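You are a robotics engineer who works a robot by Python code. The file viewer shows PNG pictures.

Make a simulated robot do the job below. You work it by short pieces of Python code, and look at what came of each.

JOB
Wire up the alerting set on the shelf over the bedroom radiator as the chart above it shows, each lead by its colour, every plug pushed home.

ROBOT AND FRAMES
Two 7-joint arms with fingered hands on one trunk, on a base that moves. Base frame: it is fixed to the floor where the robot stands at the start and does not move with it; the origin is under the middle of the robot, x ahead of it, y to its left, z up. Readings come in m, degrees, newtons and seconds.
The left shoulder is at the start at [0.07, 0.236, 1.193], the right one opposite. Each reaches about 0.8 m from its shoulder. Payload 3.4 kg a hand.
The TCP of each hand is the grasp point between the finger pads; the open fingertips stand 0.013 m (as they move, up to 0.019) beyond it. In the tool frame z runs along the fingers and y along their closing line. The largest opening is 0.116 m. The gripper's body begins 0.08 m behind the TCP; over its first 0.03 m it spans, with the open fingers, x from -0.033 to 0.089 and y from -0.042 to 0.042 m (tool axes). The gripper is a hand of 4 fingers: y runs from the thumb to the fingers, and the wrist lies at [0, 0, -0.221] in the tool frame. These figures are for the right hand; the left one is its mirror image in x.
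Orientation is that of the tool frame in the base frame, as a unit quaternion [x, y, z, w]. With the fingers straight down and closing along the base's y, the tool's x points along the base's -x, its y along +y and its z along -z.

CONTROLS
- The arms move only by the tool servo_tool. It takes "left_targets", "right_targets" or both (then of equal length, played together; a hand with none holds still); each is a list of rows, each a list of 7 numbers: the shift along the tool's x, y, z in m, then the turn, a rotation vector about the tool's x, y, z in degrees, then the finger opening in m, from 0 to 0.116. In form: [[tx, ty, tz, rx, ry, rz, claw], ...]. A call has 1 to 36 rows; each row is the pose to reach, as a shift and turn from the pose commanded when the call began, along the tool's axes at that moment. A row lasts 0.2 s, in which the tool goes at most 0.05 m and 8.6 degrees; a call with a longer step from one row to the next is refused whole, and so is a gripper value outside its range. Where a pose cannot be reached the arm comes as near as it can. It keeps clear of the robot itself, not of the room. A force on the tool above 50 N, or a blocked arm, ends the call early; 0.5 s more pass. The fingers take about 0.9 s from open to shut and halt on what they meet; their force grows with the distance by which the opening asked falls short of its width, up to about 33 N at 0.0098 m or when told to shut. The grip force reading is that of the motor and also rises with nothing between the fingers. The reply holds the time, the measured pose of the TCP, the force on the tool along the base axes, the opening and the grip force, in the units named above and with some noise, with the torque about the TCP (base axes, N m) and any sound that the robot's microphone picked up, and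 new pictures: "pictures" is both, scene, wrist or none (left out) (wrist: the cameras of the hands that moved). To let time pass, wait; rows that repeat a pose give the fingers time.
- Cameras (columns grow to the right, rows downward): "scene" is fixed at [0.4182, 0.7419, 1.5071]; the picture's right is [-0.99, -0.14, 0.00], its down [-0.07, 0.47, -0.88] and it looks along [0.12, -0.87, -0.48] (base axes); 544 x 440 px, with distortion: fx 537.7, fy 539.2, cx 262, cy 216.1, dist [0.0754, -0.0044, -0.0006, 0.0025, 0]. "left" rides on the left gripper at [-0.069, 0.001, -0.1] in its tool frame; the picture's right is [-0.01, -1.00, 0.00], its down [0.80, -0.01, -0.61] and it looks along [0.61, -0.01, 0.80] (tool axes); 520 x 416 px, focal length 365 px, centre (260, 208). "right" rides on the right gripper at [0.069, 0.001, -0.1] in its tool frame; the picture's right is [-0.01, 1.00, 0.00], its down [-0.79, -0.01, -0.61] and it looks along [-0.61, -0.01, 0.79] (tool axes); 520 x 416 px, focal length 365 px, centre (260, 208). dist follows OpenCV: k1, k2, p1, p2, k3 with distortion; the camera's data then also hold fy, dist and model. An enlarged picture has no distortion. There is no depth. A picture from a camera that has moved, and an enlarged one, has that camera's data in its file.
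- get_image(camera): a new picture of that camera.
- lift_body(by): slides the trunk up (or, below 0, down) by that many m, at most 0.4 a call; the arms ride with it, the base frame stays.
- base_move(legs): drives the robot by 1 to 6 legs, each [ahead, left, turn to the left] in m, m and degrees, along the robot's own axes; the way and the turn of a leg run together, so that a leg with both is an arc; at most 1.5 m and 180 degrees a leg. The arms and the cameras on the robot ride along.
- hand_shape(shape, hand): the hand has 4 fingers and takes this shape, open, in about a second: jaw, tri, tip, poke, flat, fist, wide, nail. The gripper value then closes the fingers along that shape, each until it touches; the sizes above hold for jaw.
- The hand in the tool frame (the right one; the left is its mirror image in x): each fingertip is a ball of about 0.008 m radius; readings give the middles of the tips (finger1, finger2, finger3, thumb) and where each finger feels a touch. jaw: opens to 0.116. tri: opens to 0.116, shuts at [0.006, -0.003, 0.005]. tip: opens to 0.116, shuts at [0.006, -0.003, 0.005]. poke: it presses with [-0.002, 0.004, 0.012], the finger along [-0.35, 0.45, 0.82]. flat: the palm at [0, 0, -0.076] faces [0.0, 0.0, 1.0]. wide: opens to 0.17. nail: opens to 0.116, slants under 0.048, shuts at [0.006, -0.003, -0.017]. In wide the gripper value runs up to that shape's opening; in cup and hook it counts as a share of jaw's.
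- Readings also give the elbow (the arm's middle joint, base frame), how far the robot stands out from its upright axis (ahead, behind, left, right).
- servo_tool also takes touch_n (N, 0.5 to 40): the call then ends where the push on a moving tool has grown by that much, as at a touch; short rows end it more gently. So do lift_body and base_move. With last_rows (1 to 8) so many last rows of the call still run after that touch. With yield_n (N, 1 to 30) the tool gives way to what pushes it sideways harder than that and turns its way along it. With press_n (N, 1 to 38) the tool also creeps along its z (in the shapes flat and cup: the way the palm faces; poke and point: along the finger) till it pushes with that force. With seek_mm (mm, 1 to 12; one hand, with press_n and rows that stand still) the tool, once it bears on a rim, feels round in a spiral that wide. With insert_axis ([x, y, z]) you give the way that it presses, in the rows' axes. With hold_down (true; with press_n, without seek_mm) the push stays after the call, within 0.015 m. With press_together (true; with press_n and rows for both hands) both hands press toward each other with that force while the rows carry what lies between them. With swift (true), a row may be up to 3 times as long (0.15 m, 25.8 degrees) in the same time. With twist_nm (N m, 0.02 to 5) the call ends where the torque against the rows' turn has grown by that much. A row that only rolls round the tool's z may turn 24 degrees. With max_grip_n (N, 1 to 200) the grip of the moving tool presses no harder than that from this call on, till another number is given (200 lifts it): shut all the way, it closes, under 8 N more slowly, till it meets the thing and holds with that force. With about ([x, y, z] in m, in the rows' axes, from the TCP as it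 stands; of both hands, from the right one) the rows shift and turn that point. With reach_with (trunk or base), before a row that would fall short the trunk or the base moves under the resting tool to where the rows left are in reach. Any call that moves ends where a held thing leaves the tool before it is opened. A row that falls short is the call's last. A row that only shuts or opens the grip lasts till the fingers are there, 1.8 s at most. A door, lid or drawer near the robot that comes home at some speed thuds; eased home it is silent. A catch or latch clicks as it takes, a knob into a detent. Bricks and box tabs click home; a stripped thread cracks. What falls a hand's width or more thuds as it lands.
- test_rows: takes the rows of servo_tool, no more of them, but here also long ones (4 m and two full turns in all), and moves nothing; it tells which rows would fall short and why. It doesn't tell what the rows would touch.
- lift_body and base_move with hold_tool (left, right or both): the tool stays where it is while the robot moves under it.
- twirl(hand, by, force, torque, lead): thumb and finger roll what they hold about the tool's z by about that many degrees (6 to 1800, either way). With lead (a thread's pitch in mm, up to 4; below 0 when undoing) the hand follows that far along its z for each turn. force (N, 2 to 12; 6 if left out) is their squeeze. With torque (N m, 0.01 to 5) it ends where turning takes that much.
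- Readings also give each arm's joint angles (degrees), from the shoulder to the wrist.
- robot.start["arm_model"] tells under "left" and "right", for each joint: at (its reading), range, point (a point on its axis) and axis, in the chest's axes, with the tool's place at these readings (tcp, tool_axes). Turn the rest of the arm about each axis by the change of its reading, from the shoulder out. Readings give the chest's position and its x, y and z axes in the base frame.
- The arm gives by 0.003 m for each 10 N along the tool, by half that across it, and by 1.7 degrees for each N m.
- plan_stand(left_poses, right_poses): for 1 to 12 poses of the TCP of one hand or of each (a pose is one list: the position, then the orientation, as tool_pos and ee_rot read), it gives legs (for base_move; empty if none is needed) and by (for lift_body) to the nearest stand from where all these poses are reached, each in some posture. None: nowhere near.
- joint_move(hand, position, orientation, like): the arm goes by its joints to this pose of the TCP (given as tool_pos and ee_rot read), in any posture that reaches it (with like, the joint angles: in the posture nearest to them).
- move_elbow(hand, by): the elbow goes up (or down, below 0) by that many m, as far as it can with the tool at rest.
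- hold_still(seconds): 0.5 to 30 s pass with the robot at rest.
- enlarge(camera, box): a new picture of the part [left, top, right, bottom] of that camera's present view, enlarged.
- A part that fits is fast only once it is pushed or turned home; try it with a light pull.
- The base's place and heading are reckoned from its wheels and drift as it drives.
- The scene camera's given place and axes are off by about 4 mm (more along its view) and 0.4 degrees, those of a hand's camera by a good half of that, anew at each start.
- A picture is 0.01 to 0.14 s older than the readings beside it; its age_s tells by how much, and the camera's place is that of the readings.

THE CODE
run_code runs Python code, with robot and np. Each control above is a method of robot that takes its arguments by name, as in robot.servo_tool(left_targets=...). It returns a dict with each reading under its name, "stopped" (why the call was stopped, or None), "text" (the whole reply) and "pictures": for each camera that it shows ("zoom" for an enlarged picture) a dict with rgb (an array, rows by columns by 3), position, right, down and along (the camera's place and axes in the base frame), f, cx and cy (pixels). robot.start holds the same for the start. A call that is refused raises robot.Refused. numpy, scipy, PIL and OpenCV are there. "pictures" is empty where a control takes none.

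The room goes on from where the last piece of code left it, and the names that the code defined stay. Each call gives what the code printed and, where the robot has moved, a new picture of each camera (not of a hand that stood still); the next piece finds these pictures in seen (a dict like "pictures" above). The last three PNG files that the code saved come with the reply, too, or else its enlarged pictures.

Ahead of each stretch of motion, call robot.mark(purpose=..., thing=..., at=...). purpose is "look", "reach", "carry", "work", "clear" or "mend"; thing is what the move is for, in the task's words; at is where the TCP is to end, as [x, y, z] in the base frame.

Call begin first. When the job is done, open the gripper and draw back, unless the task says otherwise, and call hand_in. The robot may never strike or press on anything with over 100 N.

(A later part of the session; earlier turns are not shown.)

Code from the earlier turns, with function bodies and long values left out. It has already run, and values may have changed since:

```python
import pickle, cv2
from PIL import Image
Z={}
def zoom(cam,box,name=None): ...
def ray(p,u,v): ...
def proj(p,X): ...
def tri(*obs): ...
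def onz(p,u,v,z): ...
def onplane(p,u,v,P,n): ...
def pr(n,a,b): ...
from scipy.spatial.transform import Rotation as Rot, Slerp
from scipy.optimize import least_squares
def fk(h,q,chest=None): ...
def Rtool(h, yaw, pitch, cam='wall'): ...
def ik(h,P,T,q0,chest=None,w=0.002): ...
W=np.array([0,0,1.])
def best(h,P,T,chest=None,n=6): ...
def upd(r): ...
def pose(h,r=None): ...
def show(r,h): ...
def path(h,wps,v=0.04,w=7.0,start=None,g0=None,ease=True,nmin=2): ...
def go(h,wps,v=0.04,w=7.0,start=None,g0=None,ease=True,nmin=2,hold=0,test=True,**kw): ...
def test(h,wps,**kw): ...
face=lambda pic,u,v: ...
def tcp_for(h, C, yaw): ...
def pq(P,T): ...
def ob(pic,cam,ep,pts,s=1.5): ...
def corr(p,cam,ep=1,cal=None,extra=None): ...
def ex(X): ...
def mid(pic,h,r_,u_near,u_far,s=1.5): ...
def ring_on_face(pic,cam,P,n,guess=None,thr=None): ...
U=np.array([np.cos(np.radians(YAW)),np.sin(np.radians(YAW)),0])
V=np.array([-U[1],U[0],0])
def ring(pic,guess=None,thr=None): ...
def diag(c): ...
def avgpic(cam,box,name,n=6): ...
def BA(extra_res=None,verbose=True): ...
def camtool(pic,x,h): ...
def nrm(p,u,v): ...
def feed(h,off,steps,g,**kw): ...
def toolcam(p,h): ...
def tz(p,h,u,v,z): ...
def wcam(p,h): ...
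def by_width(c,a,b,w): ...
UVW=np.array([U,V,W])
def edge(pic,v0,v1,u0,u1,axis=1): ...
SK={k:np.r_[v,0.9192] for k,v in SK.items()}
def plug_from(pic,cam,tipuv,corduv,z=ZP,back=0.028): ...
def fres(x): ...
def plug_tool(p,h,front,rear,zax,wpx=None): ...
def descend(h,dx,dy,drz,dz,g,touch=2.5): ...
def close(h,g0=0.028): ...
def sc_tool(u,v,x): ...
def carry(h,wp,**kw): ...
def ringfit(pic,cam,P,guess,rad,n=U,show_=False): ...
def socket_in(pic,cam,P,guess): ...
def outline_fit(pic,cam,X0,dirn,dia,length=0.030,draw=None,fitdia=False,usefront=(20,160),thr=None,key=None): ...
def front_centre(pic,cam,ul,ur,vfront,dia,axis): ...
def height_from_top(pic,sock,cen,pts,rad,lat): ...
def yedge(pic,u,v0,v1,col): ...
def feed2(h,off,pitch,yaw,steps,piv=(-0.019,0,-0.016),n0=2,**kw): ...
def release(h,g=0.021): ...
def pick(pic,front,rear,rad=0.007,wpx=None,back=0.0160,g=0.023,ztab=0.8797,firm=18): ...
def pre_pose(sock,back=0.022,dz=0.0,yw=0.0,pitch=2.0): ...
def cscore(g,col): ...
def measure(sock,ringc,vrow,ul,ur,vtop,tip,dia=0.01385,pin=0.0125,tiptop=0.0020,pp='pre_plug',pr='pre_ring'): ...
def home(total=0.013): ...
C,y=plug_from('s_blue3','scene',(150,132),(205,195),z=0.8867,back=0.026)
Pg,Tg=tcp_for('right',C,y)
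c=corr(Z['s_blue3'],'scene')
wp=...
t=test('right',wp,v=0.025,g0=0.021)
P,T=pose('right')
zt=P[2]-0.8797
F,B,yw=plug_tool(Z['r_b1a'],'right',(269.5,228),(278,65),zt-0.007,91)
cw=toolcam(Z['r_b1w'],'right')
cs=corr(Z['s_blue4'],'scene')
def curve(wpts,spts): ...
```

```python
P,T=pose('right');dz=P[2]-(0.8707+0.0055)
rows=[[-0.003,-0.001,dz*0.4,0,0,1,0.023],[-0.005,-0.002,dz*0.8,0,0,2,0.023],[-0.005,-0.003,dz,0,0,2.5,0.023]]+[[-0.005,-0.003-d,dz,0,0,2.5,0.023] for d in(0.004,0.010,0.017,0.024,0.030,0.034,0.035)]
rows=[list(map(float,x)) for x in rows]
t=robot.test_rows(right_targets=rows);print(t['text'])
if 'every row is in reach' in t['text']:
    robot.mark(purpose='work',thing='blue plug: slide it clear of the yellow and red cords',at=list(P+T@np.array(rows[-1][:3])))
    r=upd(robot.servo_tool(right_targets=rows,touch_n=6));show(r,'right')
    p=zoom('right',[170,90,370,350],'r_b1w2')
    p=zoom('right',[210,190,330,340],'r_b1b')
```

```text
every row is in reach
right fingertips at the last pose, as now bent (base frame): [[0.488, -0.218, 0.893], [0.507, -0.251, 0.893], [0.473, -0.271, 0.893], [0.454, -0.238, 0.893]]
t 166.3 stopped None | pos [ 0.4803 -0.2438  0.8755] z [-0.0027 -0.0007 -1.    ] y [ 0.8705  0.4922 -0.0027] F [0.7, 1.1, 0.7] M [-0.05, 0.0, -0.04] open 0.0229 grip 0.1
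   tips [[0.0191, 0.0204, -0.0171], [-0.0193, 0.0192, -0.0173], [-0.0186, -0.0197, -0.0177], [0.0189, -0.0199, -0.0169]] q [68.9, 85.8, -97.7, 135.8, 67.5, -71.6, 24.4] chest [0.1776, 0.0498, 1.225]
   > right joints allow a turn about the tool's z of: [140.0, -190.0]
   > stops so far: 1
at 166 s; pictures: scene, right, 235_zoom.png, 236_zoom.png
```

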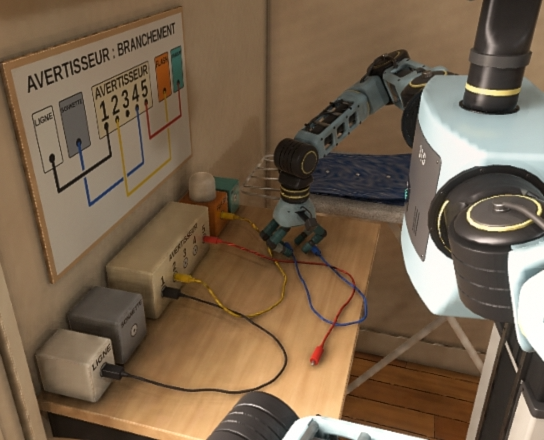

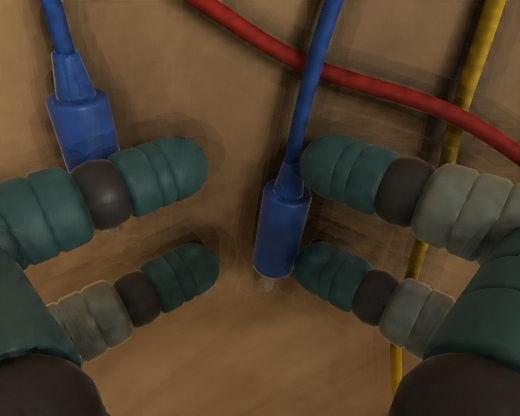

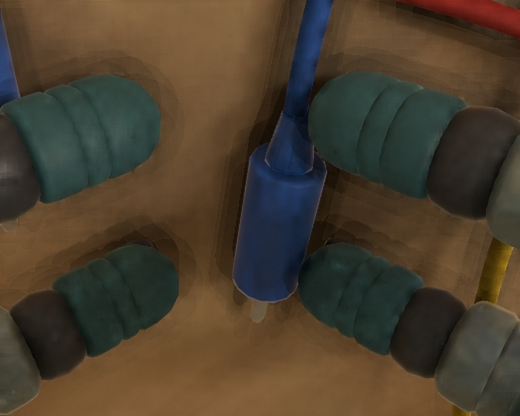

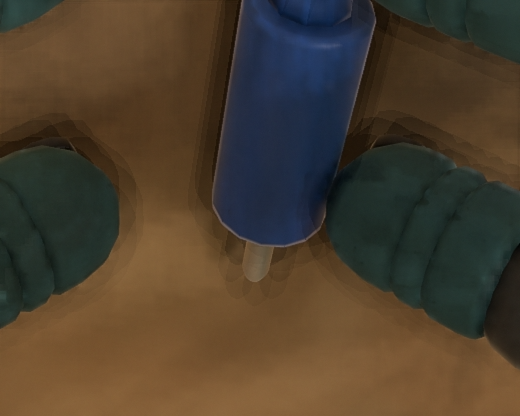

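```python
P,T=pose('right');zt=P[2]-0.8797
p=Z['r_b1w2']
F,B,yw=plug_tool(p,'right',(265,279),(288,169),zt-0.0075,64)
F_,B_,yw_=plug_tool(Z['r_b1b'],'right',(269,208),(308,15),zt-0.0075,113)
d=(B-F)/np.linalg.norm(B-F);C=F_+d*0.015
Rz=Rot.from_euler('z',yw,degrees=True).as_matrix();t=C-Rz@np.array([-0.019,0,0]);print(t,yw)
fp=seen['right']
for n,uv,h_ in(('red',[(200,5),(245,37),(290,60),(340,78),(400,96),(450,115),(490,137),(518,160)],0.004),('blue',[(297,140),(308,95),(318,50),(330,5)],0.008),('blue2',[(110,100),(120,165)],0.007)):
    print(n,[np.round((Rz.T@(tz(fp,'right',u,v,zt-h_)-t))[:2]*1000).tolist() for u,v in uv])
```

```text
front [-0.0213  0.0056 -0.0117] rear [ 0.0069  0.0094 -0.0117] len 0.0284 turn about z 7.7
diam 0.01339176656549203
front [-0.0216  0.0056 -0.0117] rear [ 0.007   0.0093 -0.0117] len 0.0288 turn about z 7.4
diam 0.013660913754776089
[ 0.0121  0.0102 -0.0117] 7.6987509297672165
red [[40.0, -27.0], [35.0, -16.0], [31.0, -5.0], [28.0, 7.0], [26.0, 23.0], [23.0, 38.0], [18.0, 51.0], [12.0, 62.0]]
blue [[13.0, -1.0], [25.0, -0.0], [35.0, -0.0], [44.0, 0.0]]
blue2 [[17.0, -47.0], [-1.0, -47.0]]
at 166 s; pictures: none, as the robot has not moved
```

```python
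F,B,yw=plug_tool(p,'right',(265,279),(288,169),zt-0.0055,64)
d=(B-F)/np.linalg.norm(B-F);C=F+d*0.0145
Rz=Rot.from_euler('z',yw,degrees=True).as_matrix();t=C-Rz@np.array([-0.019,0,0]);print(t,yw)
rows=[[t[0]*f,t[1]*f,z,0,0,yw*f,0.023] for f,z in((0.4,0),(0.8,0.0005),(1,0.0015))]+[[t[0],t[1],0.0025+0.001*i,0,0,yw,0.023] for i in range(8)]
rows=[list(map(float,x)) for x in rows]
robot.mark(purpose='reach',thing='blue lead, plug for SONNETTE',at=[*map(float,(P+T@t)[:2]),0.871])
r=upd(robot.servo_tool(right_targets=rows,touch_n=2.5));show(r,'right')
p=zoom('right',[170,90,370,350],'r_b1w3')
```

```text
front [-0.0234  0.0057 -0.0097] rear [ 0.0055  0.0095 -0.0097] len 0.0291 turn about z 7.7
diam 0.013704473121219137
[ 0.0098  0.0101 -0.0097] 7.698750929767218
t 168.6 stopped stopped in row 9 (right hand): the force on the tool changed by as much as was asked; the commanded pose now lies on the row's line, as far along as the tool got | pos [ 0.4843 -0.2304  0.8719] z [-0.0017  0.0011 -1.    ] y [ 0.9304  0.3666 -0.0011] F [0.0, -0.4, 0.4] M [0.0, -0.01, 0.0] open 0.023 grip 0.0
   tips [[0.0191, 0.0204, -0.0171], [-0.0187, 0.0194, -0.0182], [-0.0186, -0.0197, -0.0177], [0.0185, -0.0183, -0.0168]] q [68.0, 82.5, -97.2, 135.1, 66.7, -72.0, 35.0] chest [0.1777, 0.0499, 1.225]
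   > right_touch: [-, [-0.0199, 0.017, -0.0075], -, -]
   > right joints allow a turn about the tool's z of: [130.0, -200.0]
   > stops so far: 1
   > stopped in row 9 (right hand): the force on the tool changed by as much as was asked; the commanded pose now lies on the row's line, as far along as the tool got
at 169 s; pictures: scene, right, 239_zoom.png
```

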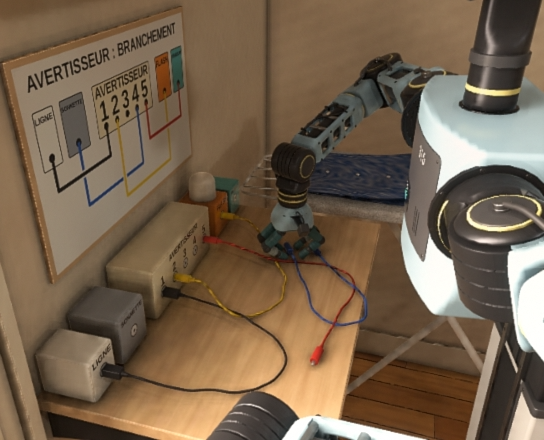

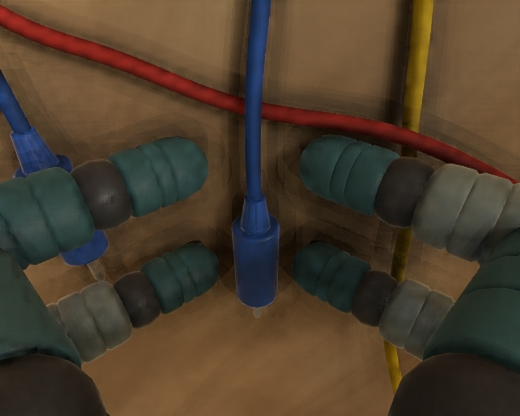

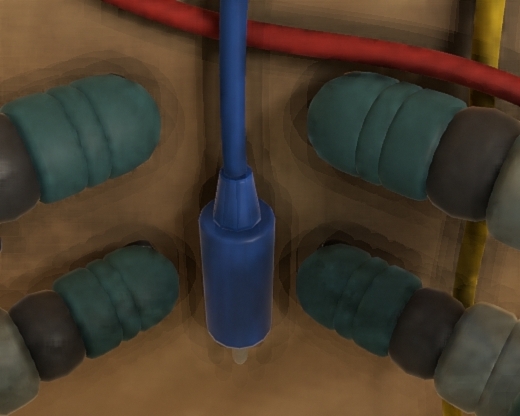

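```python
r=upd(robot.servo_tool(right_targets=[[0.001,0,0,0,0,0,0.0]],max_grip_n=5,press_n=3));show(r,'right')
r=upd(robot.servo_tool(right_targets=[[0,0,0,0,0,0,0.0]]*2,max_grip_n=18));show(r,'right')
p=zoom('right',[200,200,320,340],'r_b1g');R_b1g=r
```

```text
t 170.4 stopped None | pos [ 0.4842 -0.2291  0.8715] z [-0.0022  0.0039 -1.    ] y [ 0.9304  0.3666 -0.0006] F [0.8, 0.2, 1.7] M [0.0, 0.03, -0.02] open 0.0016 grip 5.7
   tips [[0.0193, 0.0077, -0.017], [-0.0188, 0.0135, -0.018], [-0.0189, -0.0119, -0.0188], [0.0191, -0.0065, -0.0173]] q [68.0, 82.3, -97.2, 135.1, 66.7, -72.0, 35.1] chest [0.1776, 0.05, 1.225]
   > right_touch: [[0.017, 0.0047, -0.0109], [-0.0181, 0.0066, -0.0169], [-0.0189, -0.0074, -0.0171], [0.0166, -0.0021, -0.0113]]
   > right joints allow a turn about the tool's z of: [130.0, -200.0]
   > stops so far: 1
t 171.0 stopped None | pos [ 0.4842 -0.2291  0.8714] z [-0.0017  0.0011 -1.    ] y [ 0.9304  0.3666 -0.0011] F [-0.1, 1.1, 1.0] M [-0.03, -0.04, -0.01] open 0.0004 grip 18.3
   tips [[0.0181, 0.0067, -0.0171], [-0.0191, 0.0122, -0.0174], [-0.0189, -0.0119, -0.0188], [0.0192, -0.0054, -0.0179]] q [68.0, 82.3, -97.2, 135.1, 66.6, -72.1, 35.2] chest [0.1776, 0.05, 1.225]
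   > right_mean force: [-0.18, -0.05, 1.14]
   > right_touch: [-, [-0.018, 0.0078, -0.0174], [-0.0195, -0.0073, -0.0168], -]
   > right joints allow a turn about the tool's z of: [130.0, -200.0]
   > stops so far: 1
at 171 s; pictures: scene, right, 243_zoom.png
```

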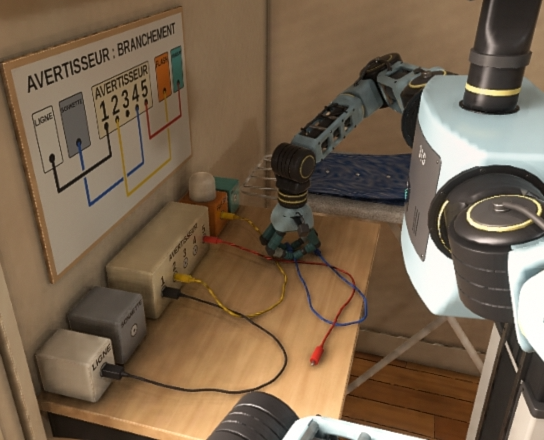

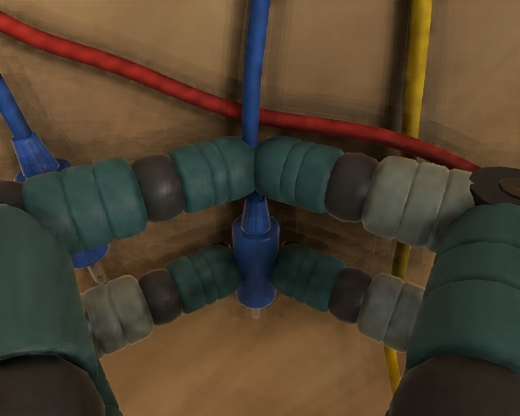

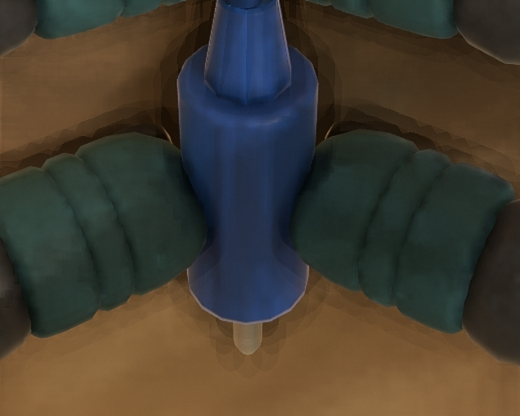

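```python
F,B,yw=plug_tool(Z['r_b1g'],'right',(248,278),(248,80),-0.016,121)
P,T=pose('right')
Pn,Tn=pre_pose('SONN',0.021,yw=yw,pitch=3.0);print(Pn)
robot.mark(purpose='carry',thing='blue lead, plug to SONNETTE',at=list(Pn+0.024*U))
wp=[(P+[0,0,0.024],T,0.0),(np.array([0.515,-0.15,0.922]),Rtool('right',-52,0,'robot'),0.0),(np.array([0.570,0.01,0.922]),Rtool('right',-22,1,'robot'),0.0),(Pn-0.03*U+0.006*W-0.006*V,Tn,0.0),(Pn,Tn,0.0)]
t=test('right',wp,v=0.026,g0=0)
if 'every row is in reach' in t['text']:
    r=carry('right',wp,v=0.026)
    p=zoom('right',[200,200,320,340],'pre_plug')
    p=zoom('right',[218,295,298,365],'pre_ring')
    p=zoom('scene',[110,290,200,365],'pre_scene')
```

```text
front [-0.031  -0.0003 -0.016 ] rear [-0.0012  0.0002 -0.016 ] len 0.0298 turn about z 0.97
diam 0.013909856186113732
[0.6584 0.097  0.9056]
18 rows: every row is in reach
right fingertips at the last pose, as now bent (base frame): [[0.639, 0.105, 0.924], [0.677, 0.106, 0.926], [0.674, 0.082, 0.926], [0.637, 0.093, 0.924]]
t 175.6 stopped None | pos [0.657  0.096  0.9061] z [ 0.0554 -0.01   -0.9984] y [ 0.1418  0.9899 -0.002 ] F [-0.2, 0.2, -0.3] M [0.0, 0.01, -0.01] open 0.0 grip 17.6
   tips [[0.0181, 0.0067, -0.0171], [-0.0195, 0.0106, -0.0174], [-0.0179, -0.0112, -0.018], [0.0195, -0.0044, -0.018]] q [77.7, 4.0, -91.5, 73.5, 75.7, -83.5, -11.2] chest [0.1785, 0.0514, 1.2242]
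   > right_touch: [-, [-0.0183, 0.0068, -0.0175], [-0.0192, -0.0066, -0.0157], -]
   > right joints allow a turn about the tool's z of: [190.0, -160.0]
   > stops so far: 1
at 176 s; pictures: scene, right, 247_zoom.png, 248_zoom.png, 249_zoom.png
```

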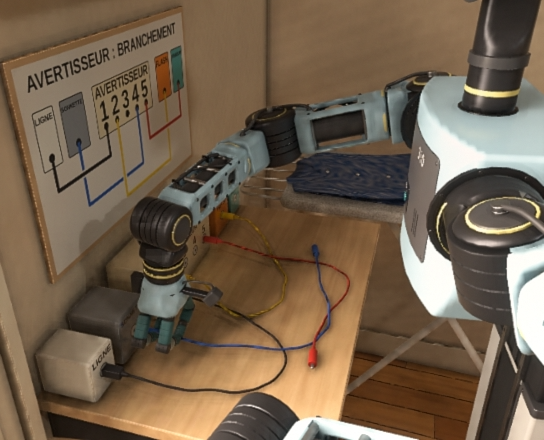

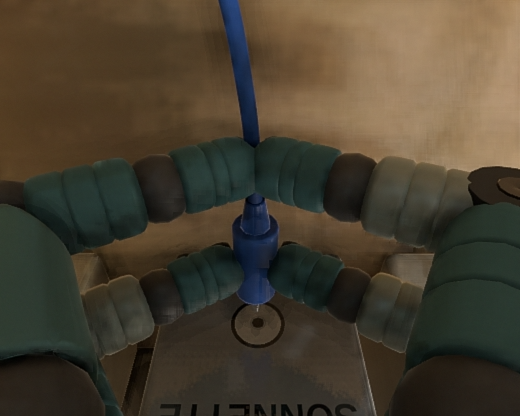

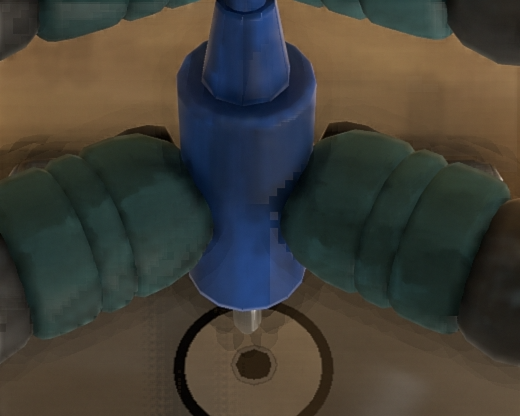

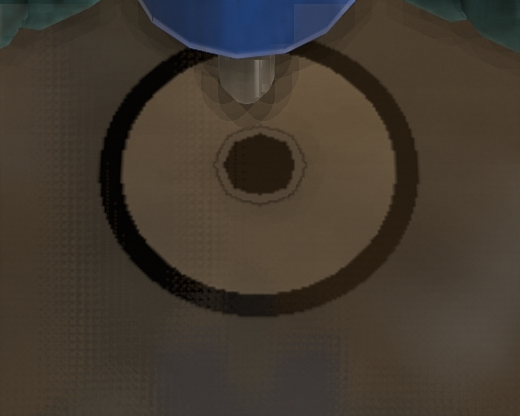

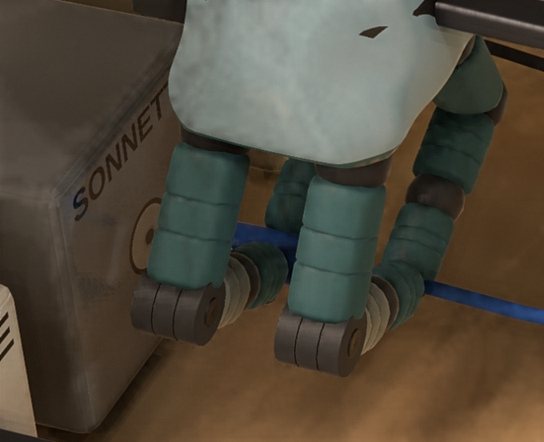

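```python
p=Z['pre_plug']
Image.fromarray(cv2.resize(np.clip(np.hstack([Z['r_b1g']['rgb'][:,140:360],p['rgb'][:,140:360]])*1.7,0,255).astype(np.uint8),None,fx=2.2,fy=2.2,interpolation=cv2.INTER_CUBIC)).save('cmp.png')
ps=Z['pre_scene']
pts=[(u,yedge(ps,u,212,242,'b')) for u in(243,252,262,275,288,296)];print(pts)
S=socket_in(Z['pre_ring'],'right',SK['SONN'],(260,165))
for n in('r_b1g','pre_plug'):
    q=Z[n];print(n,'rear width',edge(q,84,96,171,186),edge(q,84,96,309,324),'front edge',edge(q,300,330,240,256,0))
C,d,n=ringfit(ps,'scene',SK['SONN'],(149,236),0.0106);print(C,d,n,proj(corr(ps,'scene'),C))
Image.fromarray(cv2.resize(np.clip(ps['rgb'][180:320,110:330]*2.0,0,255).astype(np.uint8),None,fx=4,fy=4,interpolation=cv2.INTER_CUBIC)).save('cmp2.png')
```

```text
[(243, np.float64(222.4804964539007)), (252, np.float64(224.36195286195286)), (262, np.float64(226.3815165876777)), (275, np.float64(229.58214285714286)), (288, np.float64(232.3490566037736)), (296, np.float64(233.51298701298703))]
socket [0.7111 0.0884 0.9205] ring on plane 21.18 inliers 79
r_b1g rear width 177.15437995384795 317.30080905985875 front edge 321.81301944466156
pre_plug rear width 176.7845116941792 315.2182667048907 front edge 310.06749696858674
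[0.7117 0.0893 0.9199] 0.021286942956964545 47 [147.9739 235.4093]
at 176 s; pictures: cmp.png, cmp2.png
```

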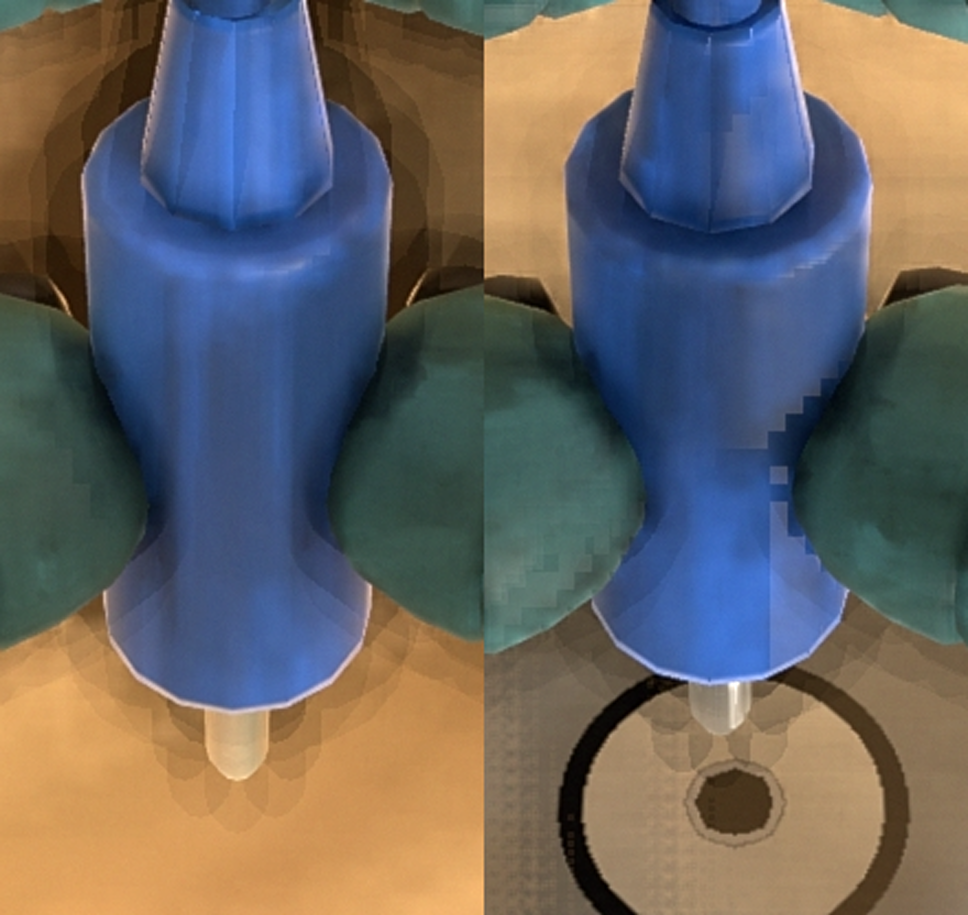

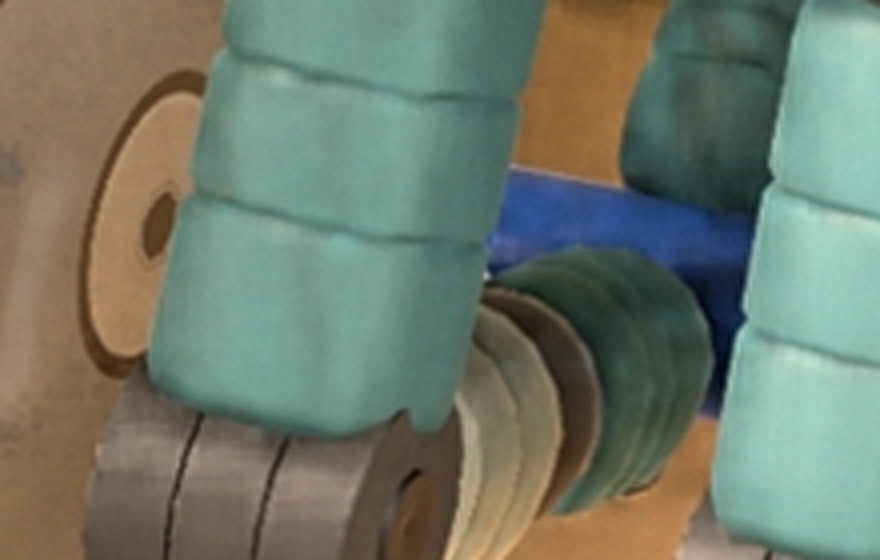

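```python
def outline_pts(pic,rows_side,ul,ur):
    return [(edge(pic,v-3,v+3,ul-8,ul+8),v) for v in rows_side],[(edge(pic,v-3,v+3,ur-8,ur+8),v) for v in rows_side]
def fitplug(pic,obs,x0,R=0.00693,L=0.030,pinc=0.0110,pinr=0.0017):
    """x: front centre (3), yaw, pitch. obs: side points, rim points on the front, pin's far edge, rear rim's top row"""
    c=corr(pic,'right');o=c['position']
    def f(x):
        F=x[:3];a=np.array([np.cos(x[3])*np.cos(x[4]),np.sin(x[3])*np.cos(x[4]),np.sin(x[4])]);res=[]
        for u,v in obs['side']:
            _,d=ray(c,u,v);n=np.cross(d,a);n/=np.linalg.norm(n);res.append((abs((F-o)@n)-R)*1e4)
        for u,v in obs['rim']:
            X=onplane(c,u,v,F,a);res.append((np.linalg.norm(X-F)-R)*1e4)
        _,d=ray(c,*obs['pin']);Q=F+a*pinc-o;w_=Q-d*(Q@d);s=np.cross(a,W);s/=np.linalg.norm(s)
        res.append((np.linalg.norm(w_-s*(w_@s))-pinr)*1e4*2);res.append(w_@s*1e4)
        return np.array(res)
    s=least_squares(f,x0,x_scale=[1e-3]*3+[1e-2]*2);return s.x,np.abs(s.fun).max()
def getobs(pic,ul,ur,vs,vtop,um,vpin,hw=36):
    l,r_=outline_pts(pic,vs,ul,ur)
    rim=[(um+du,edge(pic,int(vtop-(du/58)**2*32-9),int(vtop-(du/58)**2*32+9),um+du-1,um+du+2,0)) for du in(-hw-8,-hw,-22,0,22,hw,hw+8)]
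    return {'side':l+r_,'rim':rim,'pin':(um,edge(pic,vpin-6,vpin+6,um-2,um+3,0))}
o0=getobs(Z['r_b1g'],178,316,(84,100,116,128),322,248,354);o1=getobs(Z['pre_plug'],178,314,(84,100,116,128),310,247,333)
print(np.round(o0['rim'],1).tolist(),o0['pin']);print(np.round(o1['rim'],1).tolist(),o1['pin'])
P,T=pose('right',R_b1g);x,e=fitplug(Z['r_b1g'],o0,np.r_[P+T@[-0.032,0,-0.016],np.radians(-69),0]);print('shelf',x[:3],np.degrees(x[3:]),e)
P,T=pose('right');x,e=fitplug(Z['pre_plug'],o1,np.r_[P+T@[-0.032,0,-0.014],np.radians(-9),0]);print('now',UVW@(x[:3]-S)*1000,np.degrees(x[3:]),e)
print(height_from_top(ps,'SONN',(149.2,235.6),pts,0.007,(x[:3]-S)@V))
```

```text
[[204.0, 306.7], [212.0, 311.8], [226.0, 319.9], [248.0, 322.0], [270.0, 320.2], [284.0, 313.3], [292.0, 304.8]] (248, np.float64(353.9161647563494))
[[203.0, 295.4], [211.0, 300.5], [225.0, 307.4], [247.0, 310.0], [269.0, 307.5], [283.0, 300.5], [291.0, 294.1]] (247, np.float64(333.4693053296527))
shelf [ 0.4913 -0.2564  0.8898] [-69.155   3.318] 2.8252178252644033
now [-25.6667  -0.7401   2.4284] [-9.0651  1.9612] 0.8873780068750173
(array([0.7116, 0.0887, 0.9194]), [(np.float64(-26.5), np.float64(1.57)), (np.float64(-29.2), np.float64(1.58)), (np.float64(-32.2), np.float64(1.61)), (np.float64(-36.1), np.float64(1.45)), (np.float64(-40.0), np.float64(1.44)), (np.float64(-42.5), np.float64(1.63))])
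at 176 s; pictures: none, as the robot has not moved
```

```python
robot.mark(purpose='work',thing='blue plug into SONNETTE',at=list(pose('right')[0]+0.0255*U))
r=feed2('right',0.00075*V-0.0015*W,0.4,0,[0.003,0.003,0.003]+[0.0015]*10,touch_n=3.5)
p=zoom('right',[215,262,295,342],'in1')
```

```text
t 178.1 stopped stopped in row 10 (right hand): the force on the tool changed by as much as was asked; the commanded pose now lies on the row's line, as far along as the tool got | pos [0.6744 0.095  0.9055] z [ 0.0636 -0.0083 -0.9979] y [0.1358 0.9907 0.0004] F [1.6, -1.5, 0.1] M [0.02, 0.04, -0.04] open 0.0 grip 18.1
   tips [[0.0181, 0.0067, -0.0171], [-0.0195, 0.0106, -0.0174], [-0.0179, -0.0112, -0.018], [0.0195, -0.0044, -0.018]] q [77.7, 2.7, -91.1, 69.1, 75.4, -82.8, -14.8] chest [0.1795, 0.0503, 1.2233]
   > right_touch: [-, [-0.0178, 0.0063, -0.0164], [-0.0194, -0.0069, -0.0155], -]
   > right joints allow a turn about the tool's z of: [190.0, -150.0]
   > stops so far: 1
   > stopped in row 10 (right hand): the force on the tool changed by as much as was asked; the commanded pose now lies on the row's line, as far along as the tool got
   moved u,v,w mm [17.3  1.7 -0.6] F uvw [ 1.8 -1.2  0.1]
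at 178 s; pictures: scene, right, 252_zoom.png
```

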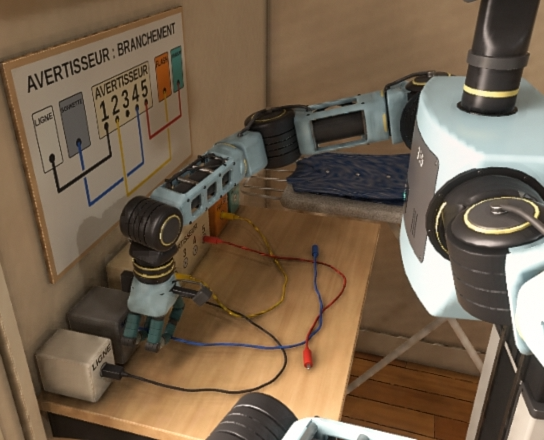

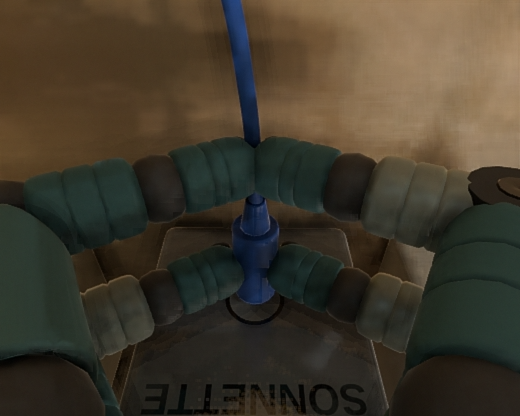

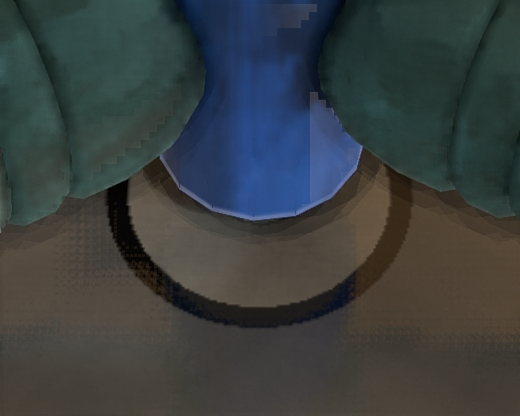

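```python
def home(total=0.013,box=[215,270,295,350]):
    st_=[0.002,0.002,0.002,0.0015,0.0015];rest=total-0.009;n=int(np.ceil(rest/0.001))
    r=feed2('right',np.zeros(3),0,0,st_+[rest/n]*n+[0,0],touch_n=16)
    zoom('right',box,'in2')
    if 'snap' not in r['text']: print('NO SNAP');return r
    Fu=-np.array(r.get('right_mean force',r['right_contact_force']))@U
    b=max(Fu,0)/2100+0.0020
    r=feed2('right',np.zeros(3),0,0,[-b*0.55,-b*0.45,0,0])
    zoom('right',box,'in3');return r
r=home(0.013,[215,262,295,342])
p=zoom('scene',[270,225,380,385],'s_all5')
```

```text
t 180.7 stopped None | pos [0.6822 0.0929 0.9044] z [ 0.0678 -0.0046 -0.9977] y [0.1336 0.991  0.0046] F [-7.7, -1.5, 0.8] M [0.01, -0.18, -0.03] open 0.0 grip 5.6
   tips [[0.0191, 0.0074, -0.0173], [-0.0189, 0.0123, -0.0183], [-0.0184, -0.0127, -0.0183], [0.0187, -0.0054, -0.0169]] q [77.6, 1.7, -90.8, 65.6, 75.5, -82.4, -17.2] chest [0.1756, 0.0491, 1.2228]
   > right_mean force: [-8.17, -0.41, 1.2]
   > right_touch: [-, [-0.0179, 0.0057, -0.0156], [-0.0199, -0.007, -0.0161], -]
   > right joints allow a turn about the tool's z of: [190.0, -150.0]
   > heard: snap
   > stops so far: 1
   moved u,v,w mm [ 8.  -0.9 -1.1] F uvw [-8.  -1.7  1.2]
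t 182.0 stopped None | pos [0.6812 0.0941 0.9052] z [ 0.0637 -0.0064 -0.9979] y [0.1377 0.9905 0.0024] F [3.8, -1.2, 0.6] M [0.0, -0.02, 0.01] open 0.0002 grip 5.3
   tips [[0.0191, 0.0074, -0.0173], [-0.0189, 0.0123, -0.0183], [-0.0184, -0.0127, -0.0183], [0.0187, -0.0054, -0.0169]] q [77.6, 2.1, -90.7, 66.9, 75.4, -82.9, -16.3] chest [0.1793, 0.0508, 1.2233]
   > right_mean force: [2.24, -0.32, 0.54]
   > right_touch: [-, [-0.0183, 0.006, -0.0156], [-0.0192, -0.0063, -0.0163], -]
   > right joints allow a turn about the tool's z of: [190.0, -150.0]
   > stops so far: 1
   moved u,v,w mm [-1.2  1.   0.8] F uvw [2.3 0.  0.5]
at 182 s; pictures: scene, right, 255_zoom.png, 257_zoom.png, 258_zoom.png
```

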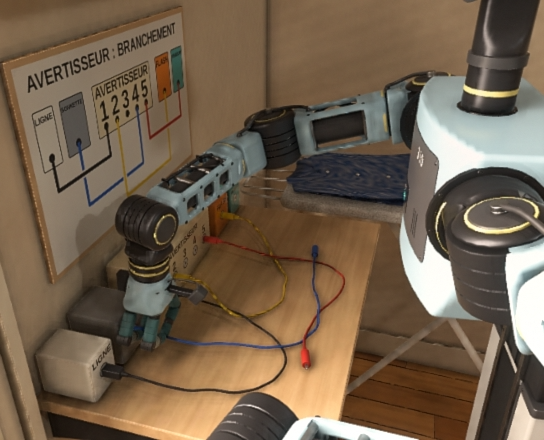

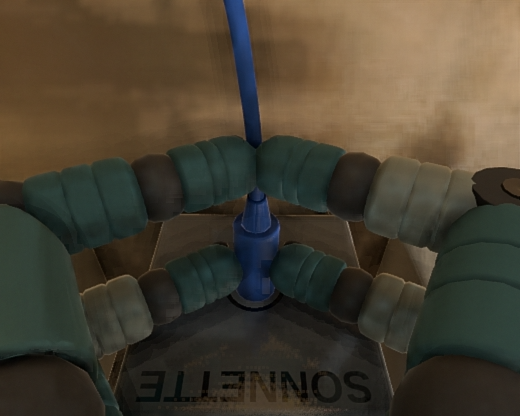

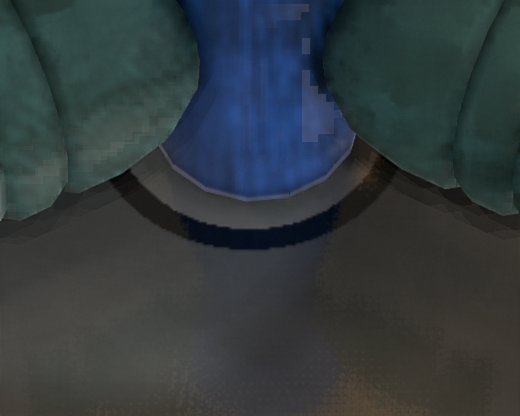

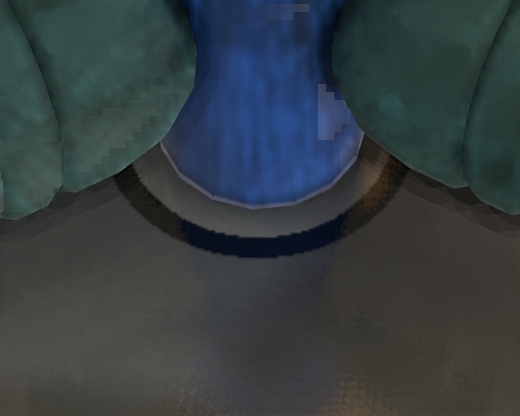

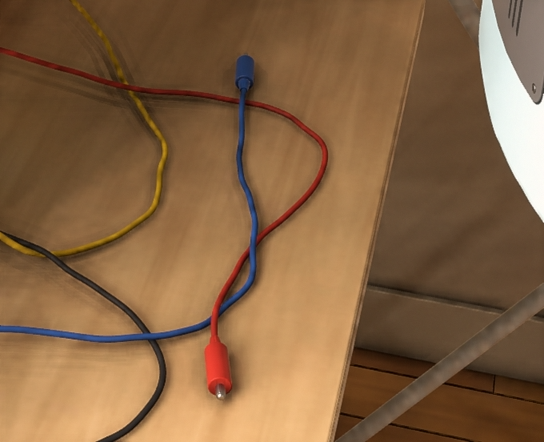

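```python
p=zoom('scene',[280,310,350,378],'s_red5')
p=zoom('scene',[285,232,355,292],'s_blue5')
c=corr(Z['s_all5'],'scene')
def trace(uv,z=0.882):
    X=np.array([onz(c,u,v,z) for u,v in uv]);return np.round(X[:,:2],3).tolist(),round(float(np.linalg.norm(np.diff(X,axis=0),axis=1).sum()),3)
print('red',trace([(130,87),(200,95),(245,102),(290,116),(318,137),(326,160),(308,195),(255,242),(225,285),(214,315),(216,338)]))
print('blue',trace([(244,93),(240,160),(253,210),(252,275),(215,318),(160,335),(90,338),(0,328)]))
```

```text
red ([[0.518, -0.218], [0.464, -0.214], [0.43, -0.209], [0.396, -0.195], [0.375, -0.17], [0.369, -0.142], [0.381, -0.1], [0.415, -0.044], [0.432, 0.001], [0.437, 0.03], [0.434, 0.05]], 0.393)
blue ([[0.431, -0.221], [0.429, -0.134], [0.418, -0.078], [0.416, -0.011], [0.436, 0.033], [0.468, 0.052], [0.509, 0.06], [0.565, 0.059]], 0.394)
at 182 s; pictures: 260_zoom.png, 261_zoom.png
```

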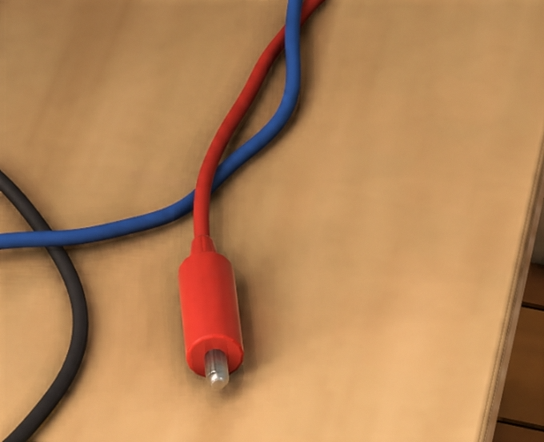

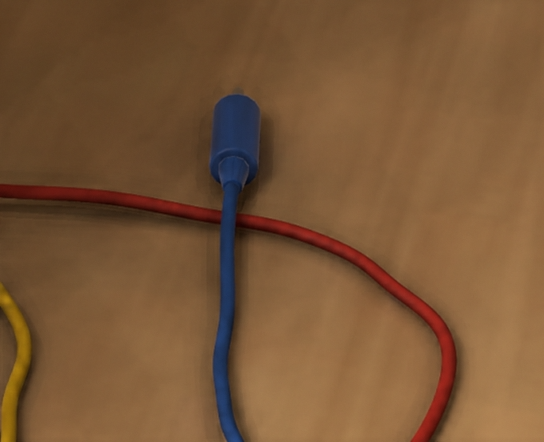

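```python
C,y=plug_from('s_red5','scene',(217,383),(203,240),z=0.887,back=0.025)
Pg,Tg=tcp_for('right',C,y)
c=corr(Z['s_red5'],'scene')
X=np.array([onz(c,u,v,0.8817) for u,v in[(100,234),(150,221),(180,208),(220,175),(260,140),(290,105)]]);print('blue in tool',np.round(((X-Pg)@Tg)[:,:2]*1000).tolist())
P,T=pose('right')
wp=[(P+[0,0,0.026]-0.010*U,T,0.021),(np.array([0.56,0.07,0.935]),Rtool('right',35,0,'robot'),0.023),(np.r_[Pg[:2]+[0.01,0],0.922],Tg,0.023),(np.r_[Pg[:2],0.895],Tg,0.023)]
t=test('right',wp,v=0.035,g0=0.021)
t2=robot.test_rows(right_targets=path('right',wp+[(np.r_[Pg[:2]+[-0.036,0],0.876],Tg,0.023)],v=0.035,g0=0.021));print(t2['text'])
```

```text
tip [0.4284 0.1042 0.887 ] cord [0.435  0.0548 0.887 ] len 0.0498 centre [0.4317 0.0796 0.887 ] yaw 97.7
blue in tool [[14.0, -26.0], [19.0, -13.0], [24.0, -5.0], [36.0, 7.0], [50.0, 18.0], [64.0, 28.0]]
19 rows: every row is in reach
right fingertips at the last pose, as now bent (base frame): [[0.429, 0.04, 0.913], [0.419, 0.077, 0.914], [0.443, 0.081, 0.914], [0.442, 0.042, 0.913]]
every row is in reach
right fingertips at the last pose, as now bent (base frame): [[0.393, 0.04, 0.894], [0.383, 0.077, 0.895], [0.406, 0.081, 0.895], [0.406, 0.042, 0.894]]
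at 182 s; pictures: scene
```

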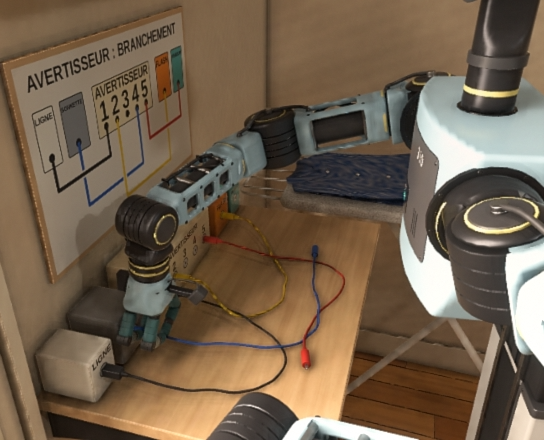

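```python
robot.mark(purpose='clear',thing='blue plug in SONNETTE',at=list(P+[0,0,0.026]))
r=release('right')
robot.mark(purpose='reach',thing='red lead, plug for VIBREUR',at=[*map(float,Pg[:2]),0.877])
r=go('right',wp,v=0.035,g0=0.021,hold=1)
p=zoom('right',[150,40,370,320],'r_r2w')
p=zoom('right',[190,150,330,310],'r_r2a')
```

```text
t 183.8 stopped None | pos [0.6813 0.0936 0.9062] z [ 0.0617 -0.0062 -0.9981] y [0.1337 0.991  0.0022] F [-0.7, -0.1, -0.4] M [0.0, 0.05, -0.01] open 0.0214 grip 0.0
   tips [[0.0187, 0.0185, -0.0171], [-0.019, 0.0198, -0.0182], [-0.0197, -0.0198, -0.0176], [0.0181, -0.0182, -0.0169]] q [77.5, 2.2, -90.7, 67.0, 75.4, -82.8, -16.4] chest [0.1784, 0.0513, 1.2245]
   > right_mean force: [-0.02, 0.07, 0.13]
   > right joints allow a turn about the tool's z of: [190.0, -150.0]
   > stops so far: 1
t 188.1 stopped None | pos [0.4328 0.0606 0.8949] z [-0.0011 -0.0043 -1.    ] y [-0.9917 -0.1284  0.0017] F [-0.4, -0.1, 0.6] M [0.02, -0.02, -0.01] open 0.0232 grip 0.1
   tips [[0.0187, 0.0185, -0.0171], [-0.0194, 0.0195, -0.0162], [-0.0184, -0.0203, -0.0179], [0.0189, -0.0194, -0.0171]] q [78.5, 15.0, -103.1, 123.0, 71.7, -82.9, -77.0] chest [0.1774, 0.0511, 1.2232]
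   > right joints allow a turn about the tool's z of: [270.0, -100.0]
   > stops so far: 1
at 188 s; pictures: scene, right, 267_zoom.png, 268_zoom.png
```

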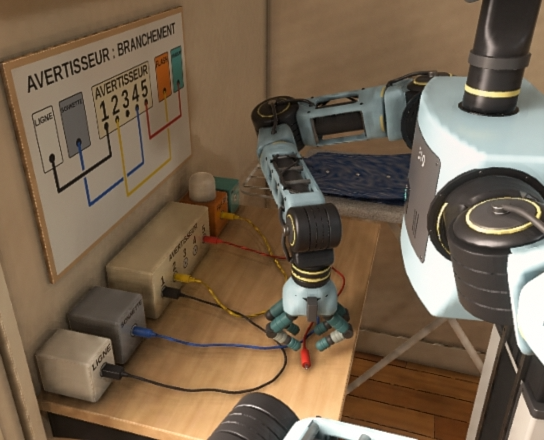

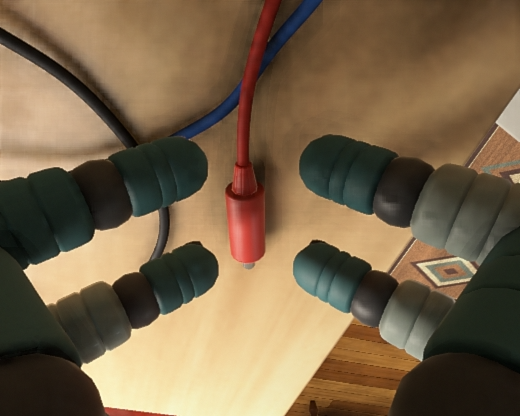

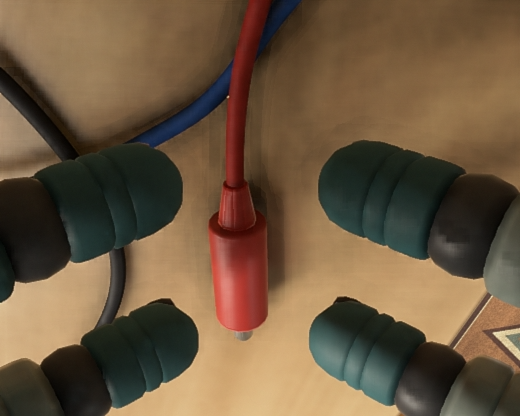

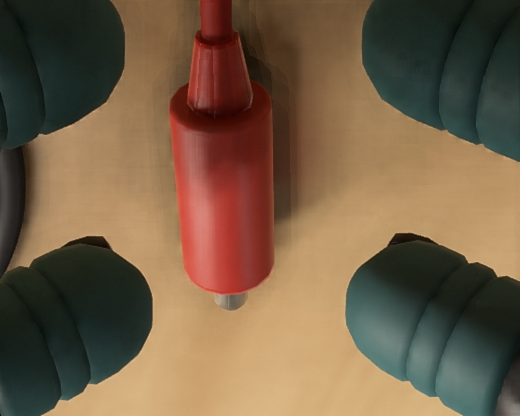

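```python
P,T=pose('right');zt=P[2]-0.8797
F,B,yw=plug_tool(Z['r_r2a'],'right',(229,266),(220.5,106),zt-0.007,91)
d=(B-F)/np.linalg.norm(B-F);C=F+d*0.015
Rz=Rot.from_euler('z',yw,degrees=True).as_matrix();t=C-Rz@np.array([-0.019,0,0]);print(t,yw)
fp=seen['right']
for n,uv,h_ in(('blue',[(180,134),(210,120),(236,99),(265,62),(290,27),(312,2)],0.002),('red',[(243,160),(244,120),(248,80),(260,40),(272,3)],0.006),('black',[(70,75),(110,115),(135,145),(163,215),(158,255)],0.002),('edge',[(497,120),(420,238),(285,414)],0)):
    print(n,[np.round((Rz.T@(tz(fp,'right',u,v,zt-h_)-t))[:2]*1000).tolist() for u,v in uv])
```

```text
front [-0.035  -0.0038  0.0082] rear [-0.005  -0.004   0.0082] len 0.03 turn about z -0.47
diam 0.014037396624011114
[-0.001  -0.004   0.0082] -0.47464583200614363
blue [[16.0, -21.0], [20.0, -10.0], [27.0, -2.0], [38.0, 8.0], [47.0, 15.0], [53.0, 20.0]]
red [[8.0, -0.0], [22.0, 1.0], [34.0, 3.0], [45.0, 6.0], [54.0, 9.0]]
black [[35.0, -51.0], [23.0, -42.0], [12.0, -36.0], [-18.0, -32.0], [-40.0, -38.0]]
edge [[18.0, 83.0], [-34.0, 71.0], [-194.0, 19.0]]
at 188 s; pictures: none, as the robot has not moved
```

```python
P,T=pose('right');dz=P[2]-(0.8707+0.0060)
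rows=[[-0.001,-0.001,dz*0.4,0,0,0,0.023],[-0.002,-0.002,dz*0.8,0,0,0,0.023],[-0.002,-0.001,dz,0,0,0,0.023]]+[[-0.002,d,dz,0,0,0,0.023] for d in(0.003,0.009,0.016,0.023,0.028,0.031)]
rows=[list(map(float,x)) for x in rows]
robot.mark(purpose='work',thing='red plug: slide it clear of the blue cord',at=list(P+T@np.array(rows[-1][:3])))
r=upd(robot.servo_tool(right_targets=rows,touch_n=6));show(r,'right')
p=zoom('right',[150,60,350,340],'r_r2w2')
p=zoom('right',[180,190,300,340],'r_r2b')
```

```text
t 190.8 stopped None | pos [0.4028 0.0587 0.8762] z [ 0.0002 -0.0028 -1.    ] y [-0.9917 -0.1285  0.0002] F [0.8, 0.3, 0.9] M [0.05, 0.0, 0.0] open 0.0232 grip 0.1
   tips [[0.0187, 0.0185, -0.0171], [-0.0194, 0.0195, -0.0162], [-0.0184, -0.0203, -0.0179], [0.0189, -0.0194, -0.0171]] q [75.8, 13.3, -106.6, 125.5, 67.0, -82.6, -71.6] chest [0.1773, 0.0511, 1.2231]
   > right joints allow a turn about the tool's z of: [270.0, -100.0]
   > stops so far: 1
at 191 s; pictures: scene, right, 271_zoom.png, 272_zoom.png
```

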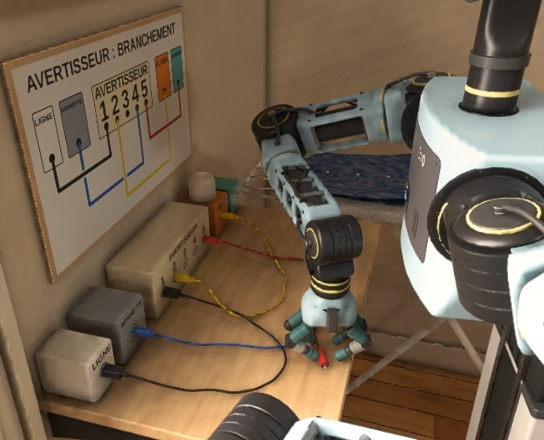

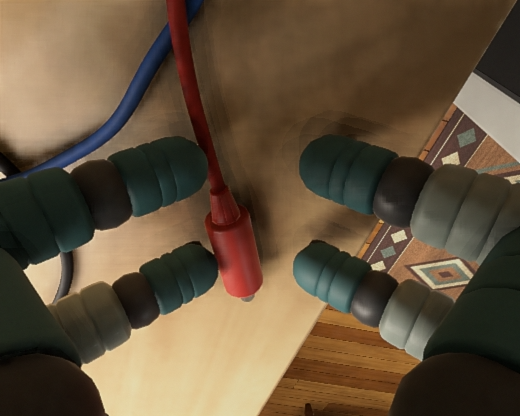

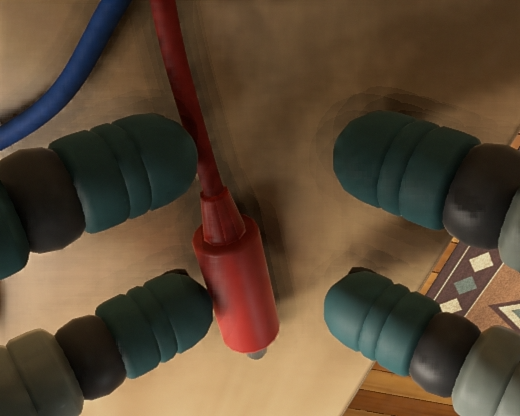

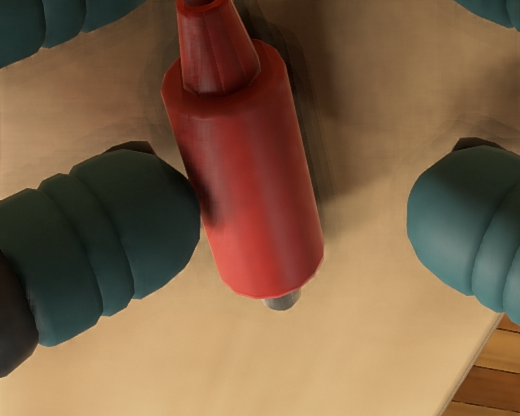

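```python
P,T=pose('right');zt=P[2]-0.8797
F,B,yw=plug_tool(Z['r_r2b'],'right',(269,258),(225,78),zt-0.0065,108)
d=(B-F)/np.linalg.norm(B-F);C=F+d*0.0155
fp=seen['right']
for y_ in(yw,yw*0.55):
    Rz=Rot.from_euler('z',y_,degrees=True).as_matrix();t=C-Rz@np.array([-0.019,0,0]);print(t,y_)
    for n,uv,h_ in(('blue',[(40,168),(80,150),(112,128),(132,97),(152,60),(170,33),(197,3)],0.002),('red',[(217,185),(205,145),(191,95),(181,50),(177,5)],0.005),('edge',[(455,102),(420,160),(325,310)],0)):
        print(n,[np.round((Rz.T@(tz(fp,'right',u,v,zt-h_)-t))[:2]*1000).tolist() for u,v in uv])
```

```text
front [-0.0325 -0.0049 -0.01  ] rear [-0.0026 -0.0087 -0.01  ] len 0.0301 turn about z -7.16
diam 0.013911409027266753
[ 0.0018 -0.0092 -0.01  ] -7.157560207691603
blue [[18.0, -52.0], [22.0, -38.0], [27.0, -26.0], [35.0, -18.0], [43.0, -10.0], [48.0, -4.0], [53.0, 4.0]]
red [[7.0, -1.0], [20.0, -2.0], [34.0, -2.0], [45.0, -2.0], [54.0, 0.0]]
edge [[21.0, 66.0], [4.0, 59.0], [-63.0, 29.0]]
[ 0.0019 -0.0082 -0.01  ] -3.936658114230382
blue [[15.0, -54.0], [20.0, -40.0], [26.0, -29.0], [34.0, -21.0], [42.0, -13.0], [48.0, -8.0], [53.0, -0.0]]
red [[7.0, -2.0], [20.0, -4.0], [34.0, -5.0], [45.0, -5.0], [54.0, -4.0]]
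edge [[25.0, 63.0], [8.0, 57.0], [-61.0, 32.0]]
at 191 s; pictures: none, as the robot has not moved
```

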